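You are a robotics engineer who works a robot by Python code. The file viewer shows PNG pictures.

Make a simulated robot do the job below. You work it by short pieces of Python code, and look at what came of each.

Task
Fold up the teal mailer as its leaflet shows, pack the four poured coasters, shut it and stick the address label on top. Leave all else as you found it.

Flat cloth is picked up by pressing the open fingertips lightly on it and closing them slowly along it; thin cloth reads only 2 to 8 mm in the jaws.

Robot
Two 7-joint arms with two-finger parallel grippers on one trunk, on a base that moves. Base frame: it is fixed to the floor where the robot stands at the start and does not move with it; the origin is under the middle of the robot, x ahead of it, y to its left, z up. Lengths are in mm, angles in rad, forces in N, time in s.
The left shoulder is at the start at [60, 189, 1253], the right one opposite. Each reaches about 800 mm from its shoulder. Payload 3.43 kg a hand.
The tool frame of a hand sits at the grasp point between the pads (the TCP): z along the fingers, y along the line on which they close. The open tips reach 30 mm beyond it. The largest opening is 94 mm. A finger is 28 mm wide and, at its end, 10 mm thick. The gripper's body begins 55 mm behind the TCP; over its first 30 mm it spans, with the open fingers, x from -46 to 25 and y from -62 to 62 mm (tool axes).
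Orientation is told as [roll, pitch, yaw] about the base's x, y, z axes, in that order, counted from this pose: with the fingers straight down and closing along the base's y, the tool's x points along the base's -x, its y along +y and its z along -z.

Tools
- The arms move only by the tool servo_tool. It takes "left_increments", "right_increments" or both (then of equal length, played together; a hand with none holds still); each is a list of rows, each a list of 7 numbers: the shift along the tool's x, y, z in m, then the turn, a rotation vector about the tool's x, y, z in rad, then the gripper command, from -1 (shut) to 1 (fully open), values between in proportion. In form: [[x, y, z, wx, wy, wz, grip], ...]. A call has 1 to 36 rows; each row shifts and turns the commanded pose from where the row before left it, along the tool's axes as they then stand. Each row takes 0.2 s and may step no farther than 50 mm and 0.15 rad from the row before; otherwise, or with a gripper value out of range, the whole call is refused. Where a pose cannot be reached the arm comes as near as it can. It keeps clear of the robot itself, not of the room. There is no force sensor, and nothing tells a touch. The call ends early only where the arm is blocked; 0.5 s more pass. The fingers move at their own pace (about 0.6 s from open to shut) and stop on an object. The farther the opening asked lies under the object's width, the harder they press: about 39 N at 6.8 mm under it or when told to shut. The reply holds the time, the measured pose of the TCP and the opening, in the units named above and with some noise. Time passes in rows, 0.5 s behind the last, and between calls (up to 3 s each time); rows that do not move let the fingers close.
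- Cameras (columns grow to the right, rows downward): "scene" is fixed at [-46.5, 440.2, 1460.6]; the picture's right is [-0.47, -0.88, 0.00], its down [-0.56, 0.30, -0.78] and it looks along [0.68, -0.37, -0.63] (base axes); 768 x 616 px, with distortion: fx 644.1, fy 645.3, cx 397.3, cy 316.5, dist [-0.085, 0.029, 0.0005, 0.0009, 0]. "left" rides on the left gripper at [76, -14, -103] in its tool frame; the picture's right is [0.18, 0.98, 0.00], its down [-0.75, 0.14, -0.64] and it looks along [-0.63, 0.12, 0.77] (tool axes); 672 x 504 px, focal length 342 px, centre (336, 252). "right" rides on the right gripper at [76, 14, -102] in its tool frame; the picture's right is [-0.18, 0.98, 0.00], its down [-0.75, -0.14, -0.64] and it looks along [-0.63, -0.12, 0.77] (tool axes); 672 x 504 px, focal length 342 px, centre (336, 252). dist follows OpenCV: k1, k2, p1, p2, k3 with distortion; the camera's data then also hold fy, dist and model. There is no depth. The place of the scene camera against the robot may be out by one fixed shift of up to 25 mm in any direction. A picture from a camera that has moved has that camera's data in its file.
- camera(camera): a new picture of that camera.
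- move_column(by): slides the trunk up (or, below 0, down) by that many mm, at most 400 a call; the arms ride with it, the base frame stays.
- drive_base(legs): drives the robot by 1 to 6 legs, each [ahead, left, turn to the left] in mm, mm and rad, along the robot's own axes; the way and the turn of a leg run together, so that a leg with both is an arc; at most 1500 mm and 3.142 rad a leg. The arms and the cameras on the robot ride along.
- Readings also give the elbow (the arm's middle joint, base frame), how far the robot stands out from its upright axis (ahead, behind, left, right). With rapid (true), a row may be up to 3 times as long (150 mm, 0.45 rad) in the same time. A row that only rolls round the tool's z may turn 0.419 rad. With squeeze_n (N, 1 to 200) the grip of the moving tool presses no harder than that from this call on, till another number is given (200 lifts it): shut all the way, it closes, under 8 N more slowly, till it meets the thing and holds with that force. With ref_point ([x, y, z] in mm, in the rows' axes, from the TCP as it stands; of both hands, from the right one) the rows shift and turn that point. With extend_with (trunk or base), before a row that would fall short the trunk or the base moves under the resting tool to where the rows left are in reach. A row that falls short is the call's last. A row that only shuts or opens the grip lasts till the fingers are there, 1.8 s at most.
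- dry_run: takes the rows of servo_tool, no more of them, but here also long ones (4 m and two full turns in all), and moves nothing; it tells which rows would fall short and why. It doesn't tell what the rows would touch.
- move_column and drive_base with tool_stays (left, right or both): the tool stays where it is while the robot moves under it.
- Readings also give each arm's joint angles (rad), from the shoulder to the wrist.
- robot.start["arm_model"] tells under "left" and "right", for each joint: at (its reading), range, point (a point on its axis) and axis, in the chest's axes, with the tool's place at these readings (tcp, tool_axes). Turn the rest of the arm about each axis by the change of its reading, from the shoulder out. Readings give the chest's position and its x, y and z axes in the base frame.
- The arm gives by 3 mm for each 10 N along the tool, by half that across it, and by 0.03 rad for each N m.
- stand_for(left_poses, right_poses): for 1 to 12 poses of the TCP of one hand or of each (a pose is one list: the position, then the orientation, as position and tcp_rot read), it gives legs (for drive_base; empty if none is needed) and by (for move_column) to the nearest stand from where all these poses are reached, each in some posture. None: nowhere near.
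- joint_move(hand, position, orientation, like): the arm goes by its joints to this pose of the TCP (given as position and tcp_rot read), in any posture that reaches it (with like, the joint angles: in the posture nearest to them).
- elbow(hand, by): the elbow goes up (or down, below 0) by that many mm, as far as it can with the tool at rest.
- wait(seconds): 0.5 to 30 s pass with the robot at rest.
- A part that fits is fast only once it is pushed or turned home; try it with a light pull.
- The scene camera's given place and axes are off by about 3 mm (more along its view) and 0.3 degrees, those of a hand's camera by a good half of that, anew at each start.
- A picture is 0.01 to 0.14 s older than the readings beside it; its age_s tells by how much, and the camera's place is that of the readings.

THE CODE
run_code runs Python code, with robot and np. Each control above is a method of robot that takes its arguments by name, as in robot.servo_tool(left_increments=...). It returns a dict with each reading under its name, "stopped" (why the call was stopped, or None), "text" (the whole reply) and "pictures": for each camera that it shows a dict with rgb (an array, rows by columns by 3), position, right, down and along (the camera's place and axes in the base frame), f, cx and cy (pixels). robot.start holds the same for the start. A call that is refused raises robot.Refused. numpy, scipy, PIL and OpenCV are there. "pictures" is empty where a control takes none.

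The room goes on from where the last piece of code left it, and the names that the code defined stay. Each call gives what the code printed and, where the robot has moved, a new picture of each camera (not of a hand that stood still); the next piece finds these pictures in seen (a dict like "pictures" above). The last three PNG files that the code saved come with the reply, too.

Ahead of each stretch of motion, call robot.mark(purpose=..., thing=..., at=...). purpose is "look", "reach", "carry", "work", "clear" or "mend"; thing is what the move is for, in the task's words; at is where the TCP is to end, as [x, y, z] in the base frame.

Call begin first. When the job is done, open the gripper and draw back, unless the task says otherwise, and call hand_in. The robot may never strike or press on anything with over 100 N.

Request:
begin()

```text
The code runs in /workdir/runs/start0.
t: 0.0
left_position: [335.4, 416.5, 1086.9]
left_tcp_rot: [0.002, 0.001, -0.001]
left_opening: 94.1
left_joint angles: [0.714, 0.332, 0.386, 1.862, 0.01, 0.562, -0.723]
left_elbow: [196.8, 309.3, 1499.2]
right_position: [302.5, -178.9, 1064.8]
right_tcp_rot: [0.001, 0.0, -0.001]
right_opening: 94.0
right_joint angles: [-0.061, -0.052, 0.716, 2.157, -0.01, 0.318, 0.07]
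right_elbow: [176.1, -184.1, 1513.1]
trunk travel left (down, up): [-825.0, 165.0]
robot x, y, heading: [-0.1, 2.3, 0.001]
stands out: [391.0, 230.0, 478.0, 264.0]
chest position: [6.7, -6.2, 1255.1]
chest axes: [[1.0, 0.0, -0.0054], [0.0, 1.0, 0.0045], [0.0054, -0.0045, 1.0]]
at 0 s; pictures: scene, right, left
```

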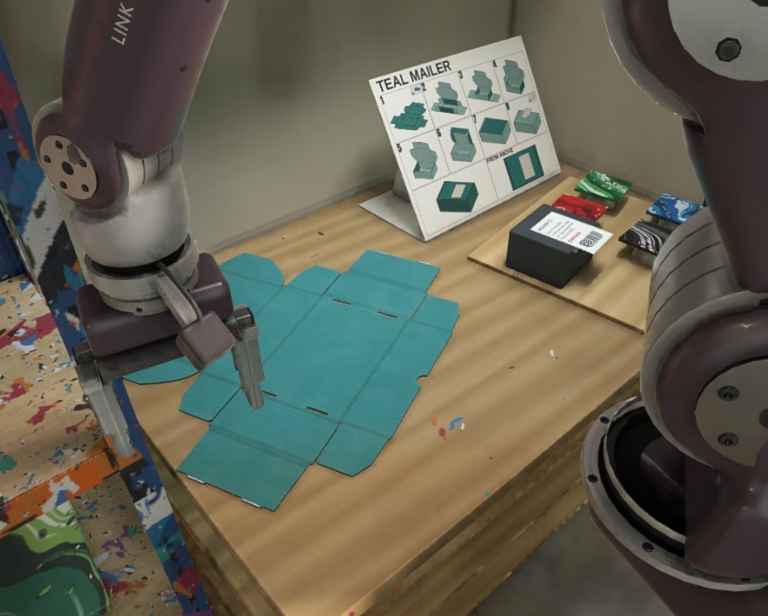

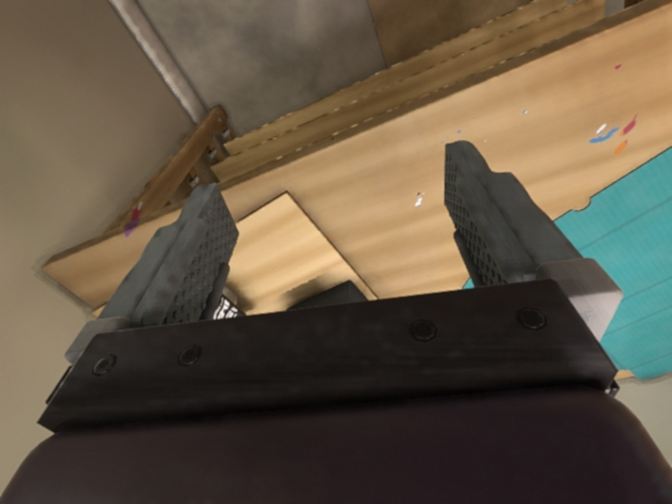

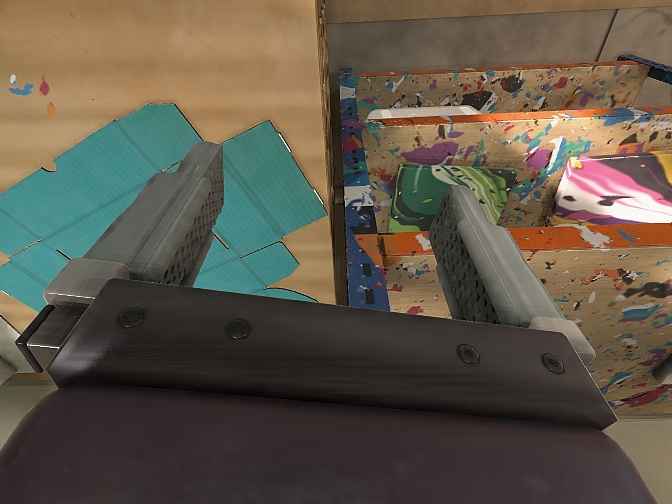

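```python
import cv2, json
from PIL import Image
s=robot.start
for k,v in s.items():
    if k not in('pictures','text'): print(k,v)
for n,p in s['pictures'].items():
    print(n,{k:(v if k!='rgb' else v.shape) for k,v in p.items()})
def crop(p,x0,y0,x1,y1,k,name):
    im=p['rgb'] if isinstance(p,dict) else p
    c=cv2.resize(im[y0:y1,x0:x1],None,fx=k,fy=k,interpolation=cv2.INTER_CUBIC)
    Image.fromarray(c).save(name)
P0=s['pictures']
crop(P0['scene'],350,20,580,250,5,'a.png')
crop(P0['scene'],110,230,480,530,3.5,'b.png')
crop(P0['scene'],460,150,720,350,5,'c.png')
```

```text
stopped None
t 0.0
left_position [335.4, 416.5, 1086.9]
left_tcp_rot [0.002, 0.001, -0.001]
left_opening 94.1
left_joint angles [0.714, 0.332, 0.386, 1.862, 0.01, 0.562, -0.723]
left_elbow [196.8, 309.3, 1499.2]
right_position [302.5, -178.9, 1064.8]
right_tcp_rot [0.001, 0.0, -0.001]
right_opening 94.0
right_joint angles [-0.061, -0.052, 0.716, 2.157, -0.01, 0.318, 0.07]
right_elbow [176.1, -184.1, 1513.1]
trunk travel left (down, up) [-825.0, 165.0]
robot x, y, heading [-0.1, 2.3, 0.001]
stands out [391.0, 230.0, 478.0, 264.0]
chest position [6.7, -6.2, 1255.1]
chest axes [[1.0, 0.0, -0.0054], [0.0, 1.0, 0.0045], [0.0054, -0.0045, 1.0]]
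arm_model {'left': {'at': [0.71349, 0.33109, 0.38519, 1.86192, 0.00977, 0.56165, -0.72169], 'range': [[-2.25147, 2.25147], [-0.31416, 2.70526], [-0.45379, 1.65806], [0.03491, 2.56563], [-2.86234, 2.86234], [-2.00713, 0.95993], [-3.00197, 3.00197]], 'point': [[53.7, 194.1, -102.5], [53.2, 194.5, -2.5], [91.4, 229.0, 147.7], [189.5, 314.8, 244.8], [246.9, 364.0, 190.2], [322.0, 427.5, 34.8], [322.7, 427.0, -35.2]], 'axis': [[-0.0054, 0.0045, 1.0], [-0.6545, 0.756, -0.007], [-0.6545, 0.756, -0.007], [-0.6545, 0.756, -0.007], [-0.4083, -0.3456, 0.8449], [-0.6607, 0.7506, -0.0122], [-0.01, 0.0074, 0.9999]], 'slides': [False, False, False, False, False, False, False], 'tcp': [324.0, 426.0, -170.2], 'tool_axes': [[-0.9999, -0.0001, -0.01], [0.0, 1.0, -0.0074], [0.01, -0.0074, -0.9999]]}, 'right': {'at': [-0.06039, -0.05306, 0.71524, 2.15758, -0.00977, 0.31748, 0.06964], 'range': [[-2.25147, 2.25147], [-0.31416, 2.70526], [-0.45379, 1.65806], [0.03491, 2.56563], [-2.86234, 2.86234], [-2.00713, 0.95993], [-3.00197, 3.00197]], 'point': [[53.7, -183.6, -100.8], [53.2, -183.1, -0.8], [43.9, -182.9, 157.7], [168.1, -174.9, 262.2], [228.6, -171.6, 191.4], [287.7, -168.9, 17.2], [288.4, -169.4, -52.8]], 'axis': [[0.0054, -0.0045, -1.0], [-0.0603, 0.9982, -0.0049], [-0.0603, 0.9982, -0.0049], [-0.0603, 0.9982, -0.0049], [0.3208, 0.0148, -0.947], [-0.0696, 0.9975, -0.008], [0.0099, -0.0073, -0.9999]], 'slides': [False, False, False, False, False, False, False], 'tcp': [289.7, -170.4, -187.8], 'tool_axes': [[-1.0, -0.0001, -0.0099], [0.0, 1.0, -0.0073], [0.0099, -0.0073, -0.9999]]}}
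scene {'position': array([ -46.5,  440.2, 1460.6]), 'right': array([-0.4744, -0.8803,  0.    ]), 'down': array([-0.5553,  0.2992, -0.776 ]), 'along': array([ 0.6831, -0.3681, -0.6308]), 'f': 644.1, 'cx': 397.3, 'cy': 316.5, 'fy': 645.3, 'dist': array([-0.085 ,  0.029 ,  0.0005,  0.0009,  0.    ]), 'model': 'radial', 'age_s': 0.027, 'rgb': (616, 768, 3)}
right {'position': array([ 226.1, -166.2, 1166.8]), 'right': array([0.1839, 0.9829, 0.0026]), 'down': array([ 0.7539, -0.1427,  0.6413]), 'along': array([ 0.6307, -0.116 , -0.7673]), 'f': 341.6, 'cx': 336.0, 'cy': 252.0, 'age_s': 0.037, 'rgb': (504, 672, 3)}
left {'position': array([ 259.6,  401.8, 1190.7]), 'right': array([-0.1835,  0.983 ,  0.0028]), 'down': array([0.7548, 0.139 , 0.641 ]), 'along': array([ 0.6298,  0.1197, -0.7675]), 'f': 341.6, 'cx': 336.0, 'cy': 252.0, 'age_s': 0.031, 'rgb': (504, 672, 3)}
at 0 s; pictures: a.png, b.png, c.png
```

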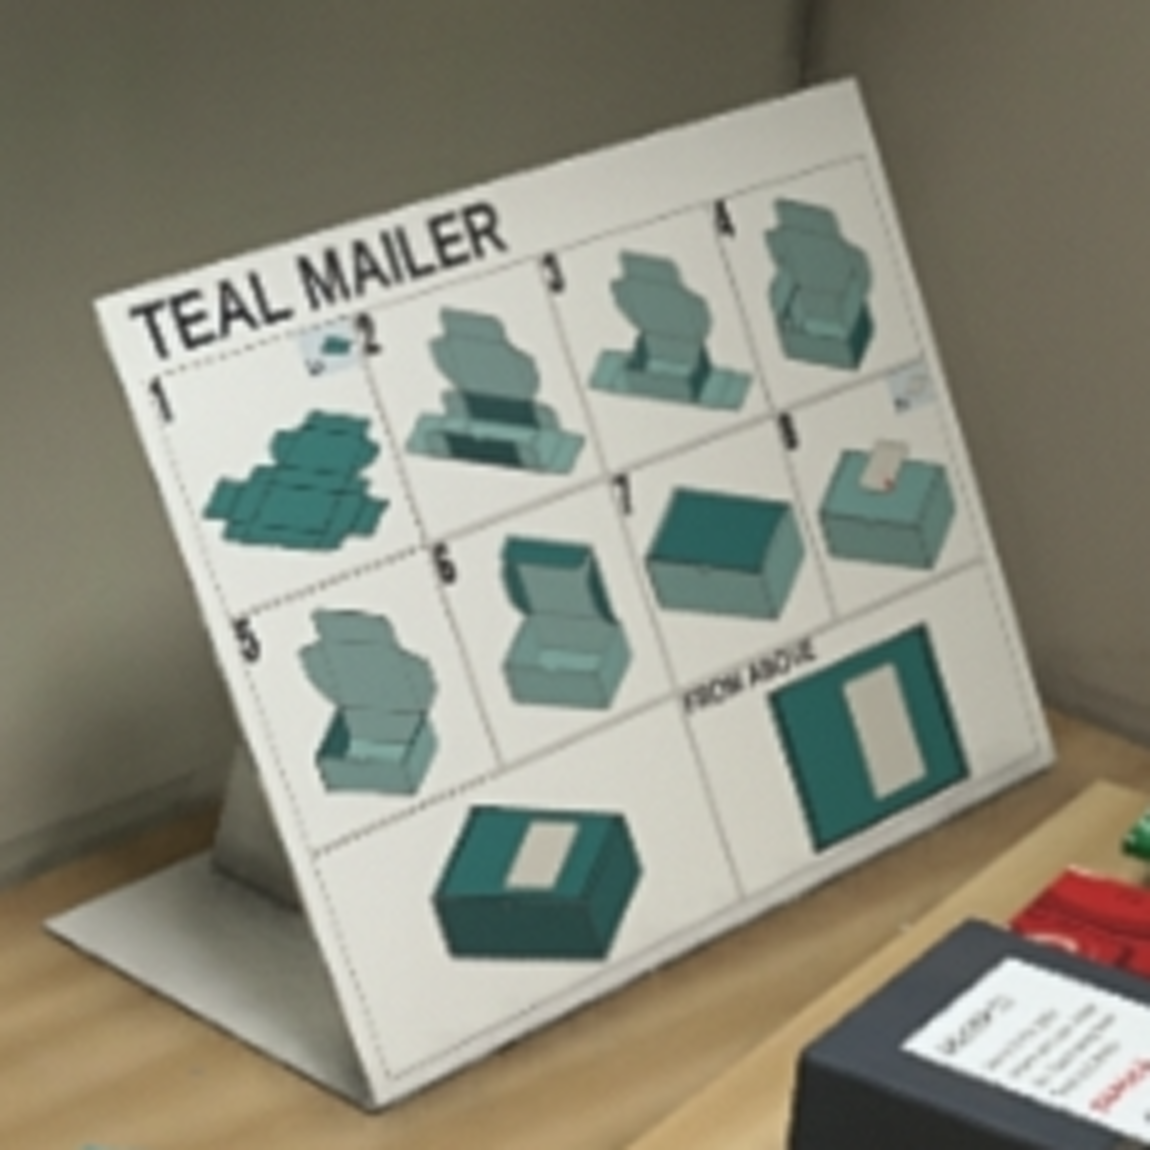

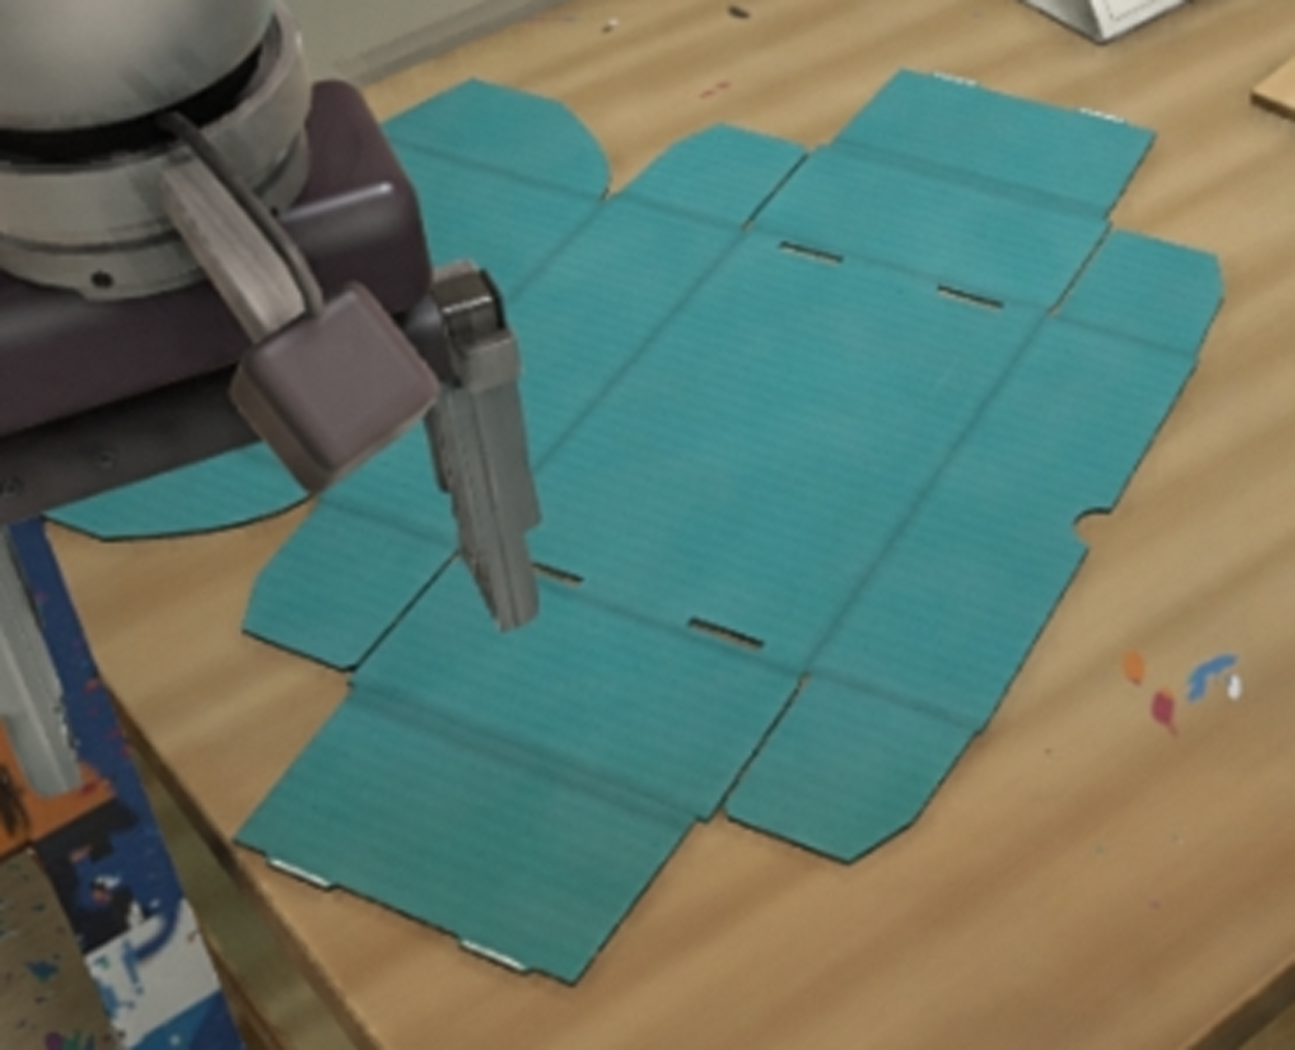

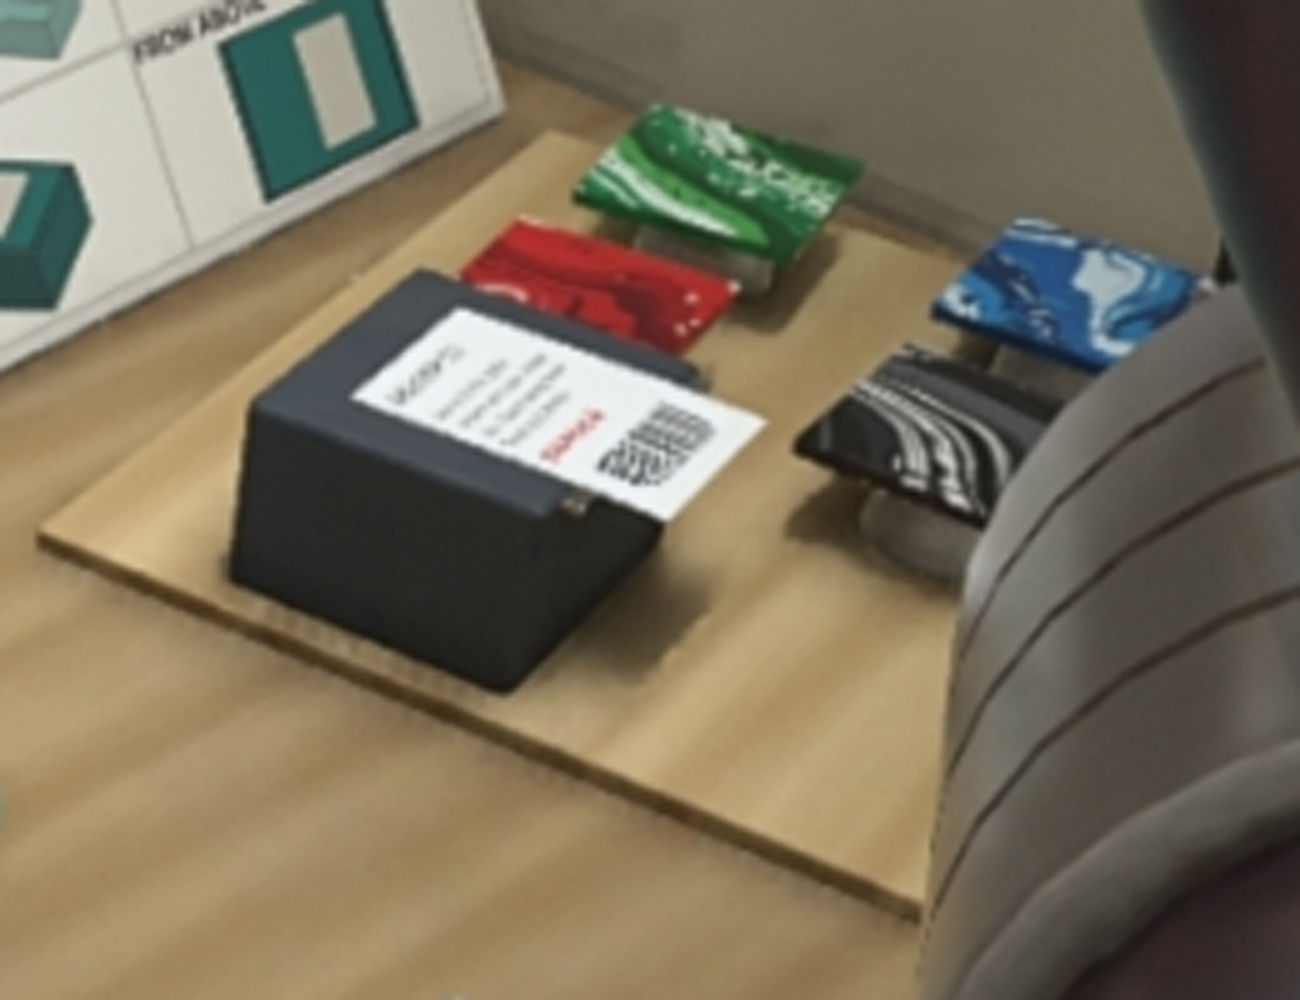

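```python
def avg(cam,n=6):
    ps=[robot.camera(camera=cam)['pictures'][cam] for i in range(n)]
    p=dict(ps[-1]); p['rgb']=np.clip(np.mean([q['rgb'].astype(float) for q in ps],0)+.5,0,255).astype(np.uint8)
    return p
def ray(p,u,v):
    f=p['f']; fy=p.get('fy',f)
    if 'dist' in p:
        K=np.array([[f,0,p['cx']],[0,fy,p['cy']],[0,0,1]])
        x,y=cv2.undistortPoints(np.array([[[u,v]]],float),K,np.array(p['dist'],float))[0,0]
    else: x,y=(u-p['cx'])/f,(v-p['cy'])/fy
    d=x*np.array(p['right'])+y*np.array(p['down'])+np.array(p['along'])
    return np.array(p['position'],float),d/np.linalg.norm(d)
def onz(p,u,v,z):
    o,d=ray(p,u,v); return o+d*(z-o[2])/d[2]
def proj(p,X):
    X=np.atleast_2d(np.array(X,float))-np.array(p['position'])
    x=X@np.array(p['right']);y=X@np.array(p['down']);z=X@np.array(p['along'])
    x=x/z;y=y/z
    if 'dist' in p:
        k1,k2,p1,p2,k3=p['dist'];r2=x*x+y*y;g=1+k1*r2+k2*r2*r2+k3*r2**3
        x,y=x*g+2*p1*x*y+p2*(r2+2*x*x),y*g+p1*(r2+2*y*y)+2*p2*x*y
    return np.stack([p['cx']+p['f']*x,p['cy']+p.get('fy',p['f'])*y],1)
def tri(*obs):
    A=np.zeros((3,3));b=np.zeros(3);rs=[]
    for p,u,v in obs:
        o,d=ray(p,u,v);M=np.eye(3)-np.outer(d,d);A+=M;b+=M@o;rs.append((o,M))
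    X=np.linalg.solve(A,b)
    return X,[round(float(np.linalg.norm(M@(X-o))),1) for o,M in rs]
S0=avg('scene',8);L0=avg('left',4);R0=avg('right',4)
np.set_printoptions(precision=1,suppress=True)
print(robot.camera(camera='scene')['t'])
crop(S0,365,50,555,250,6,'a.png')
crop(L0,0,60,350,320,4,'b.png')
crop(R0,380,40,672,400,4,'c.png')
```

```text
Traceback (most recent call last):
  File "code2", line 32, in <module>
    print(robot.camera(camera='scene')['t'])
          ~~~~~~~~~~~~~~~~~~~~~~~~~~~~^^^^^
KeyError: 't'
at 0 s; pictures: none, as the robot has not moved
```

```python
crop(S0,365,50,555,250,6,'a.png')
crop(L0,0,60,350,320,4,'b.png')
crop(R0,380,40,672,400,4,'c.png')
```

```text
at 0 s; pictures: a.png, b.png, c.png
```

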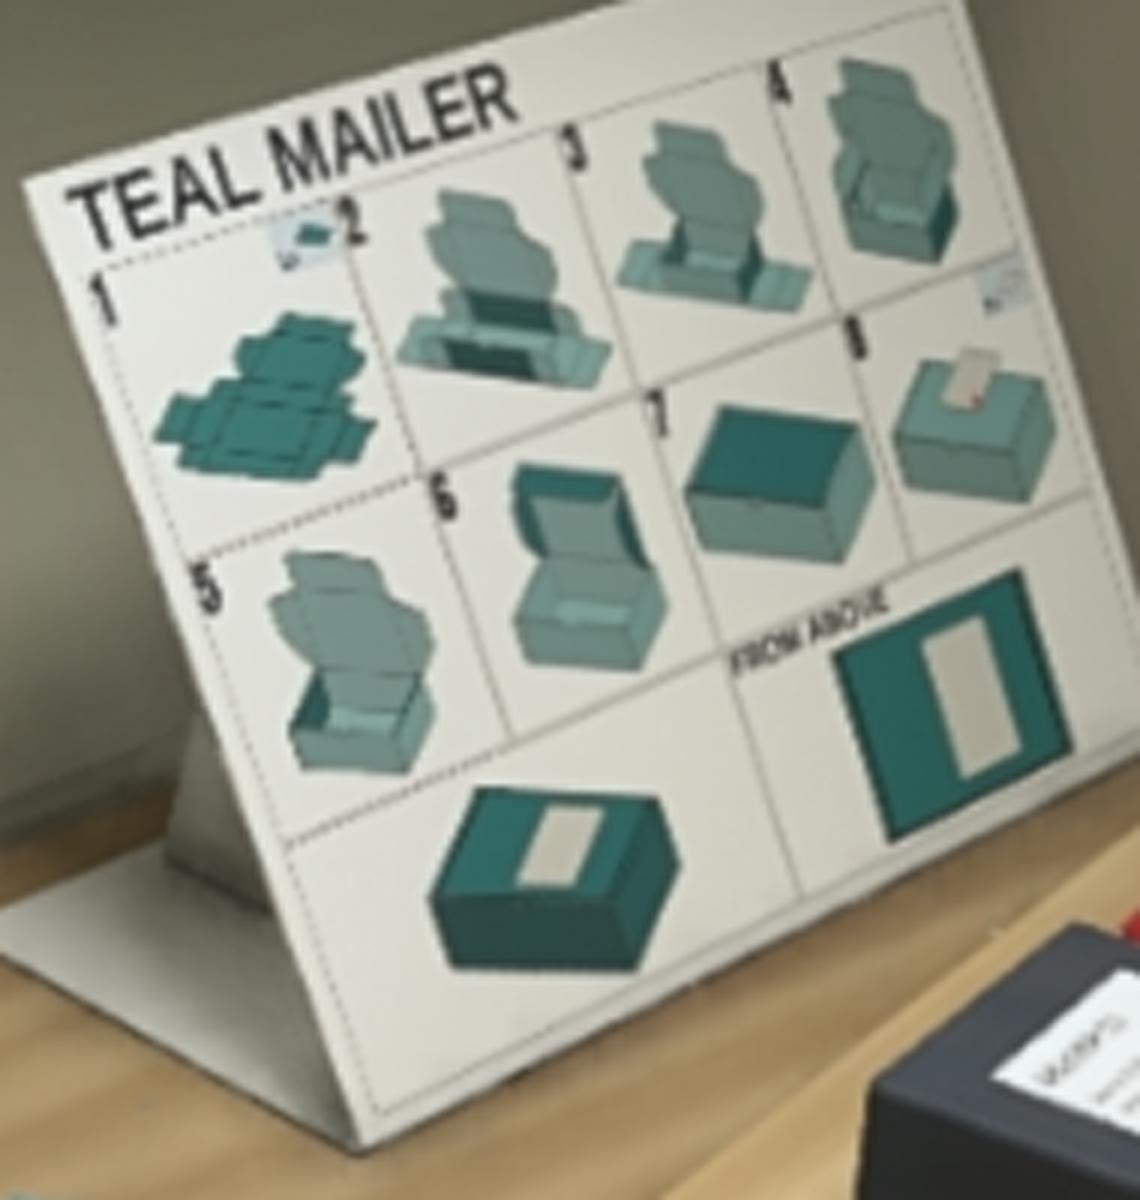

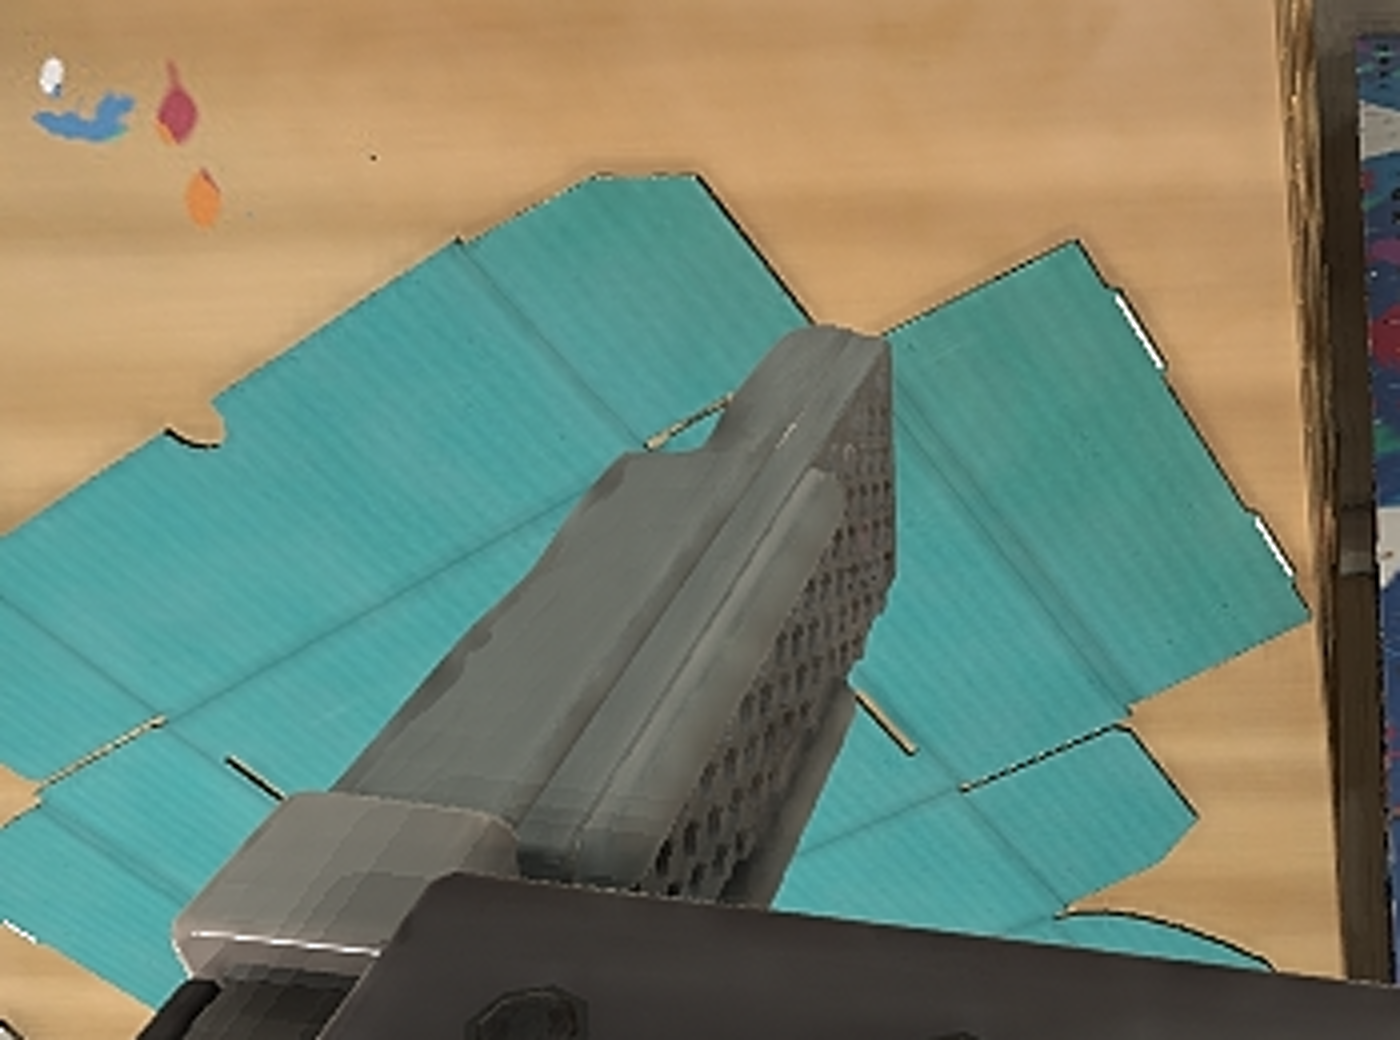

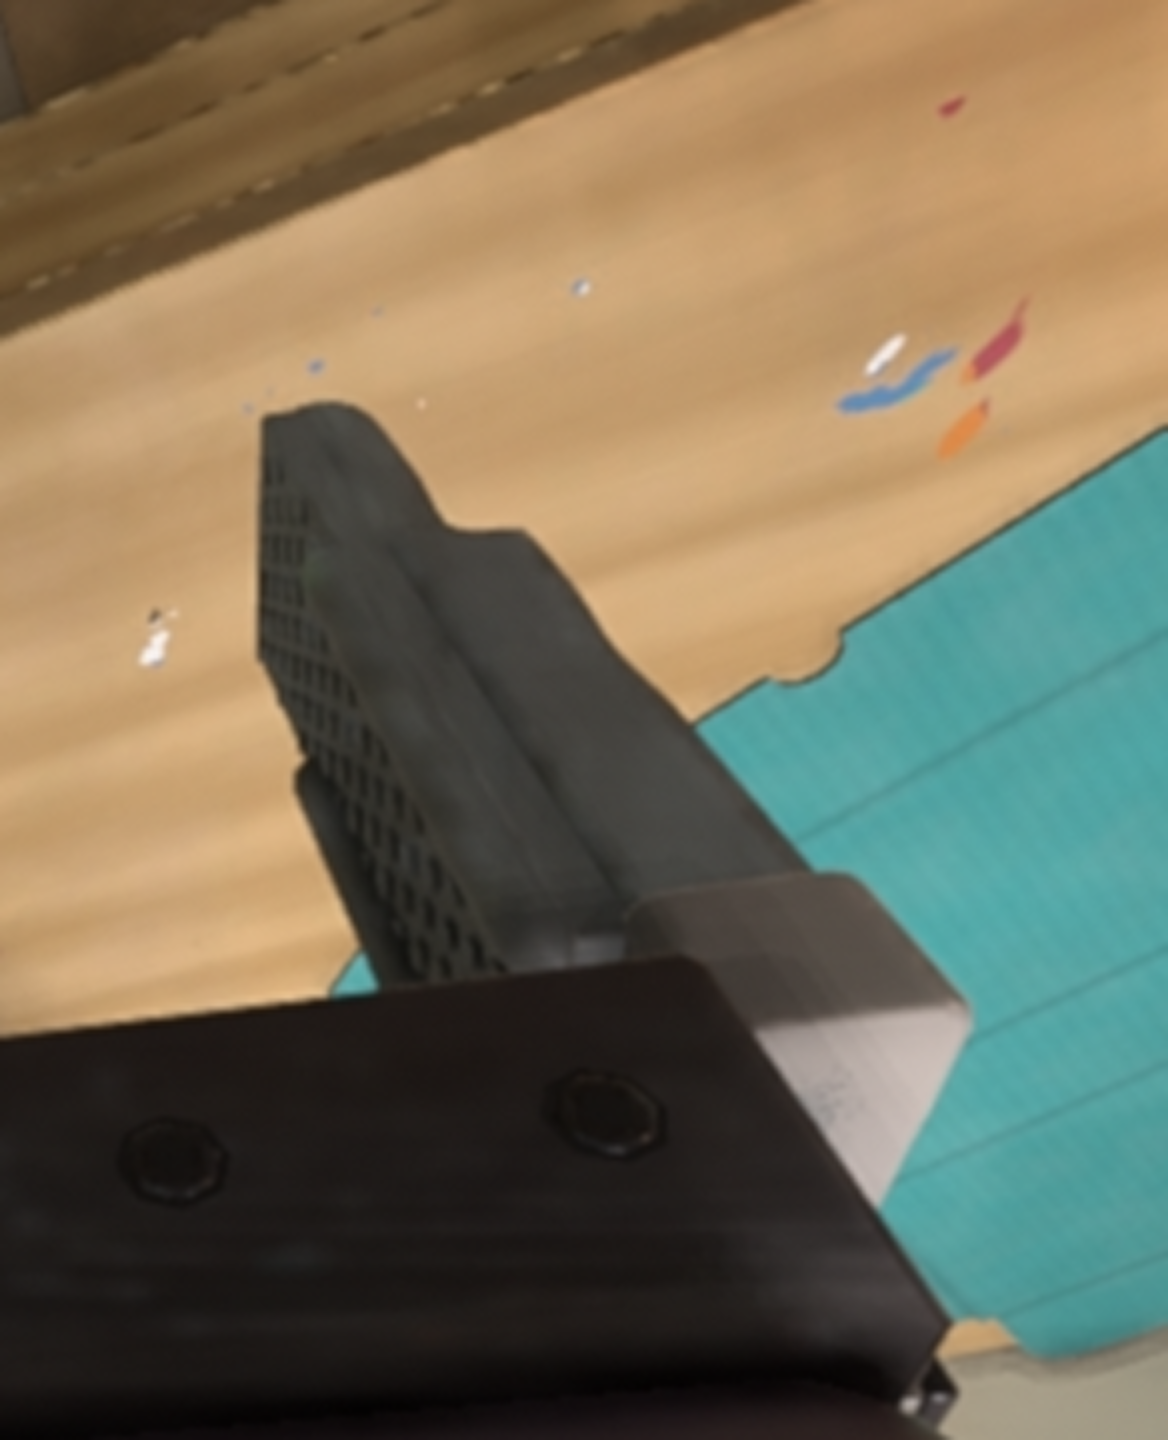

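```python
def cv(x0,y0,k): return lambda X,Y:(x0+(X+.5)/k-.5,y0+(Y+.5)/k-.5)
l=cv(0,60,4);r=cv(380,40,4);sc=cv(110,230,3.5)
pts={'white':(l(51,75),r(885,354),sc(1234,686)),'orange':(l(203,200),r(962,431),sc(1134,667)),'red':(l(177,112),r(997,349),sc(1163,709)),
'notchL':(l(214,402),r(843,632),sc(1087,547)),'notchR':(l(166,431),r(769,677),sc(1112,510))}
for k,(a,b,c) in pts.items():
    X,e=tri((L0,*a),(R0,*b)); print(k,X,e,onz(S0,*c,X[2]),onz(S0,*c,X[2])-X)
```

```text
white [408.7  88.9 802. ] [0.1, 0.1] [420.8  89.2 802. ] [12.1  0.4  0. ]
orange [435.6 116.6 801.8] [0.3, 0.3] [447.6 118.  801.8] [12.   1.4  0. ]
red [412.5 117.8 802.1] [0.3, 0.3] [423.9 119.3 802.1] [11.4  1.5  0. ]
notchL [497.3 101.2 803.6] [0.0, 0.0] [511.2 102.5 803.6] [13.9  1.3  0. ]
notchR [510.6  83.2 803.2] [0.1, 0.1] [525.3  82.4 803.2] [14.7 -0.9  0. ]
at 0 s; pictures: none, as the robot has not moved
```

```python
def ortho(p,z,x0,x1,y0,y1,k=2,grid=50,name=None):
    # image: up=+x, left=+y
    W=int((y1-y0)*k);H=int((x1-x0)*k)
    yy,xx=np.meshgrid(y1-(np.arange(W)+.5)/k,x1-(np.arange(H)+.5)/k)
    uv=proj(p,np.stack([xx.ravel(),yy.ravel(),np.full(xx.size,z)],1)).astype(np.float32)
    im=cv2.remap(p['rgb'],uv[:,0].reshape(H,W),uv[:,1].reshape(H,W),cv2.INTER_CUBIC)
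    if grid:
        ov=im.copy()
        for x in range(int(np.ceil(x0/grid)*grid),int(x1),grid):
            cv2.line(ov,(0,int((x1-x)*k)),(W,int((x1-x)*k)),(255,255,255),1);cv2.putText(im,str(x),(2,int((x1-x)*k)-2),0,.45,(255,255,0),1);cv2.putText(ov,str(x),(2,int((x1-x)*k)-2),0,.45,(255,255,0),1)
        for y in range(int(np.ceil(y0/grid)*grid),int(y1),grid):
            cv2.line(ov,(int((y1-y)*k),0),(int((y1-y)*k),H),(255,255,255),1);cv2.putText(im,str(y),(int((y1-y)*k)+2,12),0,.45,(255,255,0),1);cv2.putText(ov,str(y),(int((y1-y)*k)+2,12),0,.45,(255,255,0),1)
        im=cv2.addWeighted(im,.7,ov,.3,0)
    if name: Image.fromarray(im).save(name)
    return im
def fixS(p,d=(-12,-1,0)):
    q=dict(p);q['position']=np.array(p['position'])+np.array(d);return q
ortho(fixS(S0),803,250,1000,-600,450,1.4,name='a.png')
ortho(L0,803,250,1000,-200,450,1.8,name='b.png')
ortho(R0,803,250,1000,-700,450,1.2,name='c.png');
```

```text
at 0 s; pictures: a.png, b.png, c.png
```

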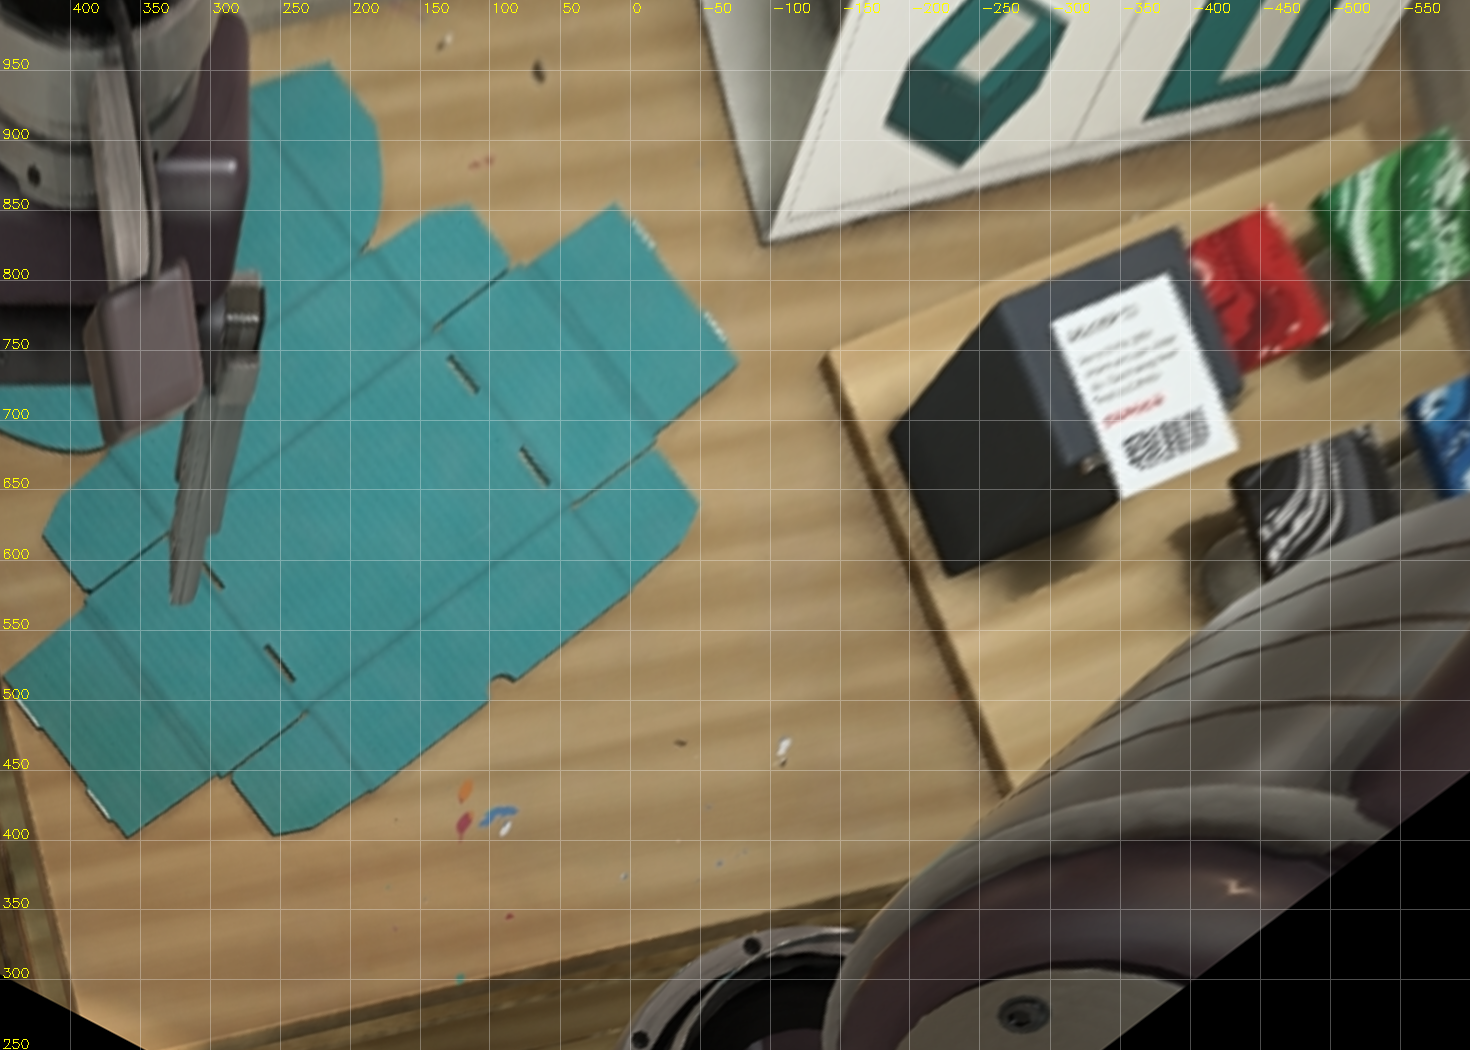

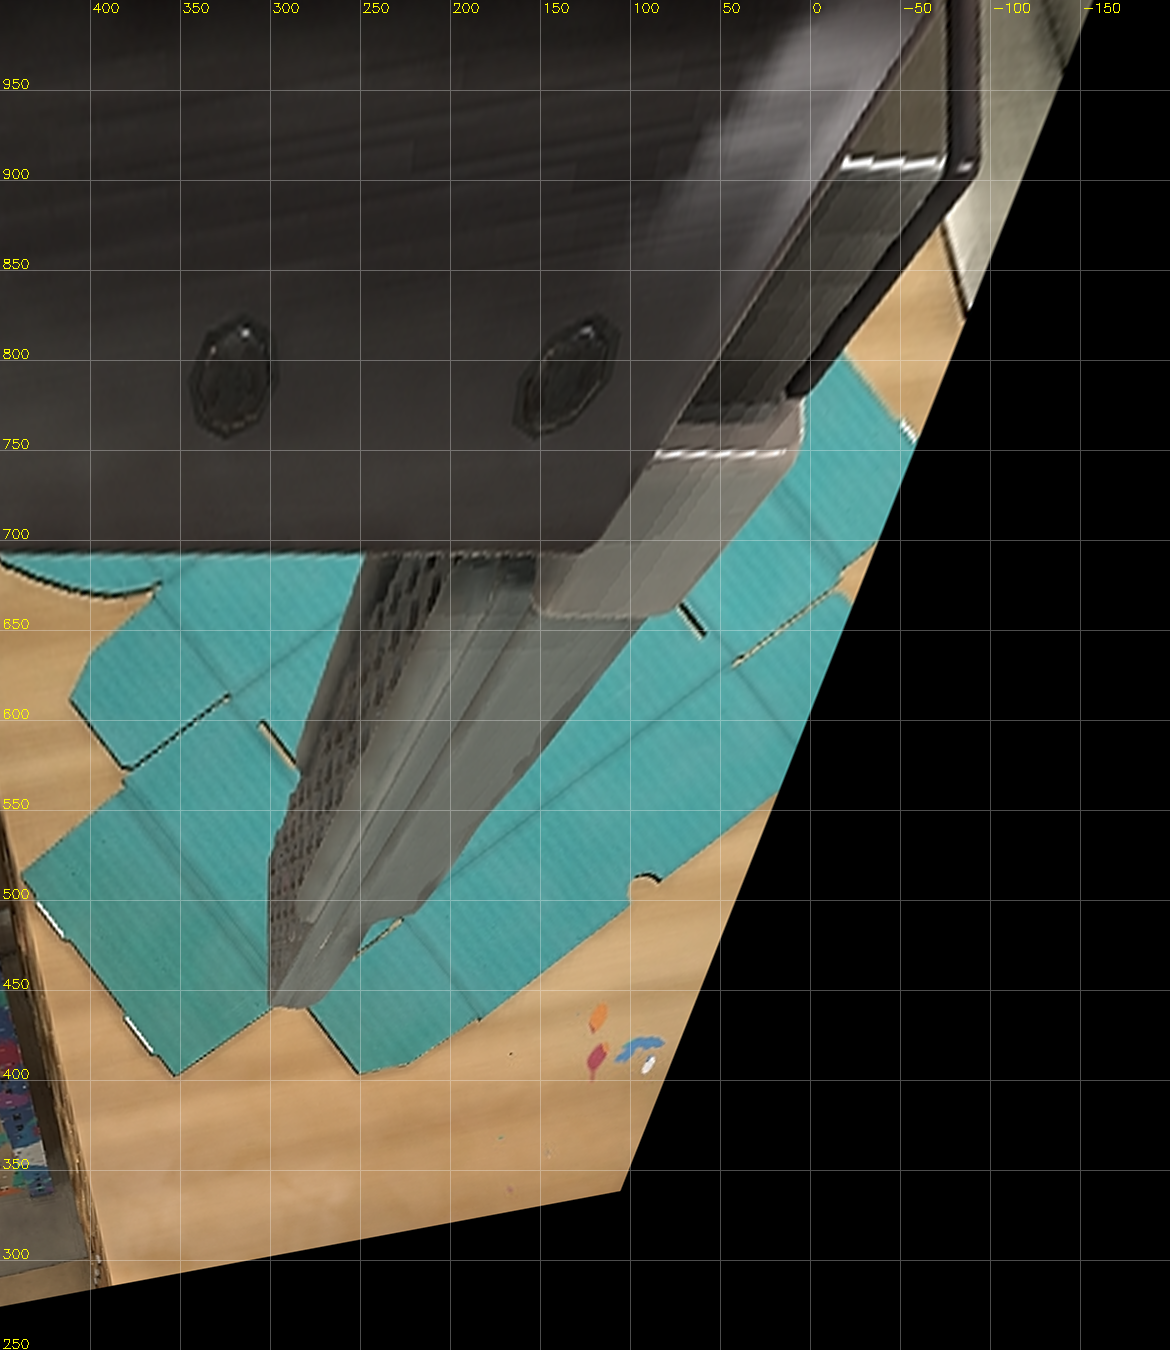

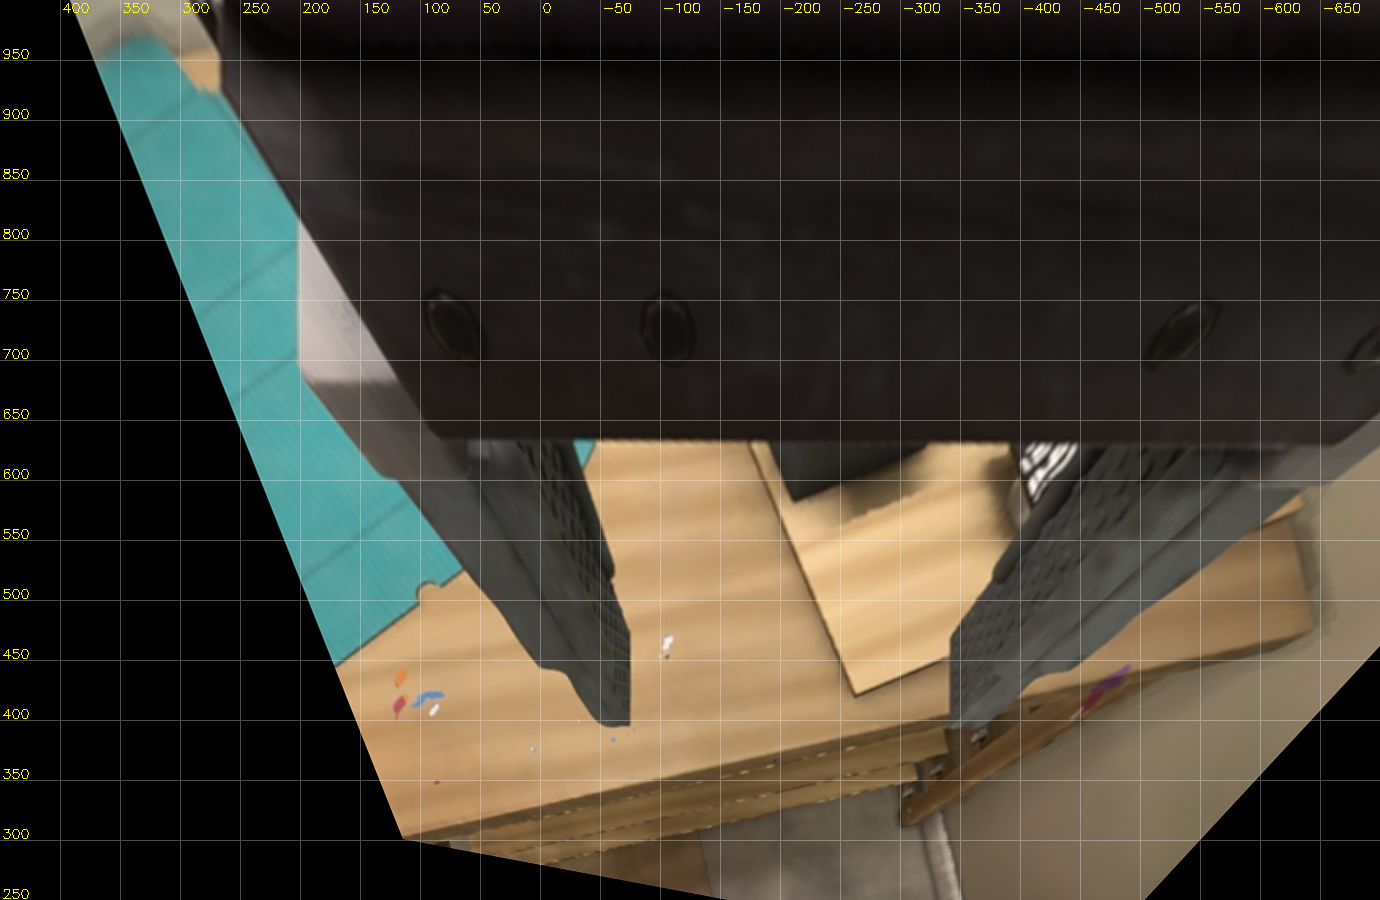

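```python
from scipy.optimize import least_squares
from scipy.spatial.transform import Rotation as Rot
cor=[(sc(574,982),l(1076,240)),(sc(235,838),l(1309,615)),(sc(850,861),l(697,175)),(sc(912,824),l(596,176)),(sc(982,733),l(458,240)),(sc(244,630),l(1196,815)),(sc(1052,313),l(163,720)),(sc(805,678),l(650,443)),(sc(1002,304),l(228,759)),(sc(457,552),l(963,789)),(sc(1087,547),l(214,402)),(sc(1112,510),l(166,431))]
Xs=[onz(L0,*b,803.5) for a,b in cor];us=[a for a,b in cor]
for k in('white','orange','red'):
    Xs.append(onz(L0,*pts[k][0],802));us.append(pts[k][2])
Xs.append(onz(R0,*r(153,652),802));us.append((553.3,354.5))
Xs=np.array(Xs);us=np.array(us)
def adj(p,x):
    q=dict(p);q['position']=np.array(p['position'])+x[:3];R=Rot.from_rotvec(x[3:6]).as_matrix()
    for k in('right','down','along'):q[k]=R@np.array(p[k])
    return q
def res(x): return np.r_[((proj(adj(S0,x),Xs)-us)/.7).ravel(),x[:3]/15,x[3:]/.004]
o=least_squares(res,np.zeros(6),x_scale=[1,1,1,.001,.001,.001]);SX=o.x;print(o.x[:3],o.x[3:]*1000);print(o.fun[:-6].reshape(-1,2)*.7)
SA=adj(S0,SX)
ortho(SA,803.5,350,1000,-120,480,2.2,name='a.png');
crop(S0,520,320,590,390,12,'b.png')
```

```text
[  2.5  -6.  -19.1] [-5.5  1.3 -0.6]
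[[-0.8  0.4]
 [ 0.2 -0.1]
 [-0.5  0.7]
 [-0.3 -0.2]
 [-0.7  0. ]
 [ 0.2  0. ]
 [ 0.2  0.3]
 [ 0.8 -0.4]
 [ 0.4  0.6]
 [ 0.6 -0.4]
 [ 0.5 -0.1]
 [-0.5  0.6]
 [ 0.5  0.5]
 [ 0.2  0. ]
 [ 0.4  0.1]
 [-1.  -2. ]]
at 0 s; pictures: a.png, b.png
```

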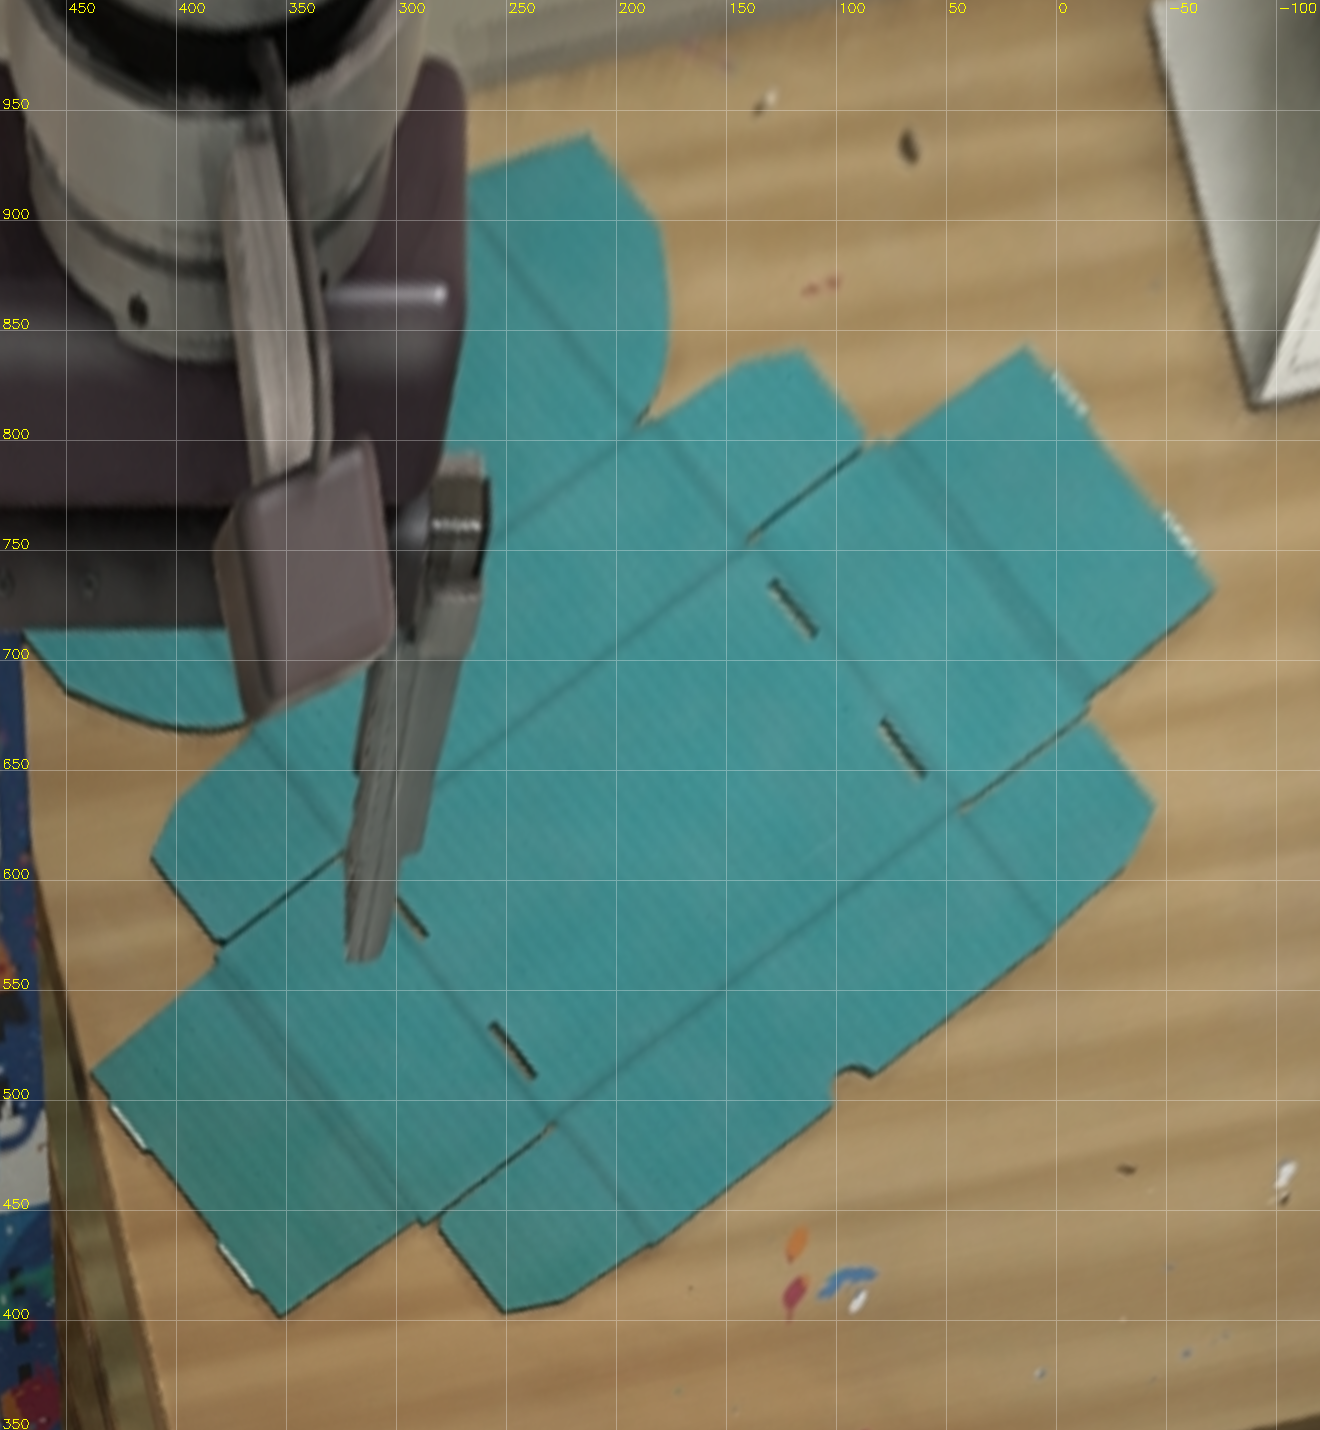

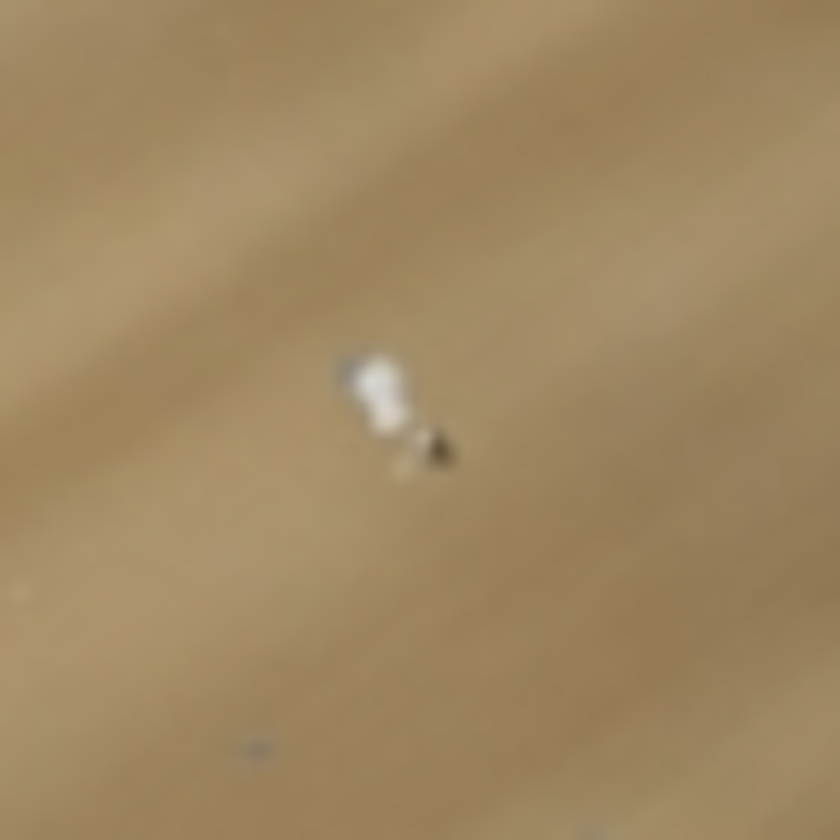

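```python
us[-1]=(551.3,352.3)
o=least_squares(res,np.zeros(6),x_scale=[1,1,1,.001,.001,.001]);SX=o.x;print(o.x[:3],o.x[3:]*1000)
SA=adj(S0,SX)
def orthoF(p,z,O,th,a0,a1,b0,b1,k=2,grid=20,name=None):
    # frame: a (up in image) along heading th, b to its left
    ea=np.array([np.cos(th),np.sin(th)]);eb=np.array([-np.sin(th),np.cos(th)])
    W=int((b1-b0)*k);H=int((a1-a0)*k)
    bb,aa=np.meshgrid(b1-(np.arange(W)+.5)/k,a1-(np.arange(H)+.5)/k)
    xy=np.array(O[:2])+aa.ravel()[:,None]*ea+bb.ravel()[:,None]*eb
    X=np.c_[xy,np.full(len(xy),z)]
    uv=proj(p,X).astype(np.float32)
    uv[(X-np.array(p['position']))@np.array(p['along'])<1]=-10
    im=cv2.remap(p['rgb'],uv[:,0].reshape(H,W),uv[:,1].reshape(H,W),cv2.INTER_CUBIC)
    if grid:
        ov=im.copy()
        for x in range(int(np.ceil(a0/grid)*grid),int(a1),grid): cv2.line(ov,(0,int((a1-x)*k)),(W,int((a1-x)*k)),(255,255,255),1)
        for y in range(int(np.ceil(b0/grid)*grid),int(b1),grid): cv2.line(ov,(int((b1-y)*k),0),(int((b1-y)*k),H),(255,255,255),1)
        im=cv2.addWeighted(im,.78,ov,.22,0)
        for x in range(int(np.ceil(a0/grid)*grid),int(a1),grid): cv2.putText(im,str(x),(2,int((a1-x)*k)-2),0,.4,(255,255,0),1)
        for y in range(int(np.ceil(b0/grid)*grid),int(b1),grid): cv2.putText(im,str(y),(int((b1-y)*k)+2,12),0,.35,(255,255,0),1)
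    if name: Image.fromarray(im).save(name)
    return im
c=np.array([[488,228],[631,44],[755,140],[613,324]],float)
O=c.mean(0);d=(c[0]-c[1])+(c[3]-c[2]);th=np.arctan2(d[1],d[0])-np.pi/2;print(O,np.degrees(th))
orthoF(SA,803.5,O,th,-180,380,-290,290,2.5,name='a.png')
orthoF(L0,803.5,O,th,-180,200,-290,290,2.5,name='b.png')
orthoF(R0,803.5,O,th,-180,420,-290,290,2,name='c.png');
```

```text
[  2.6  -5.6 -17.7] [-4.1  2.1 -2.6]
[621.8 184. ] 37.756224903769116
at 0 s; pictures: a.png, b.png, c.png
```

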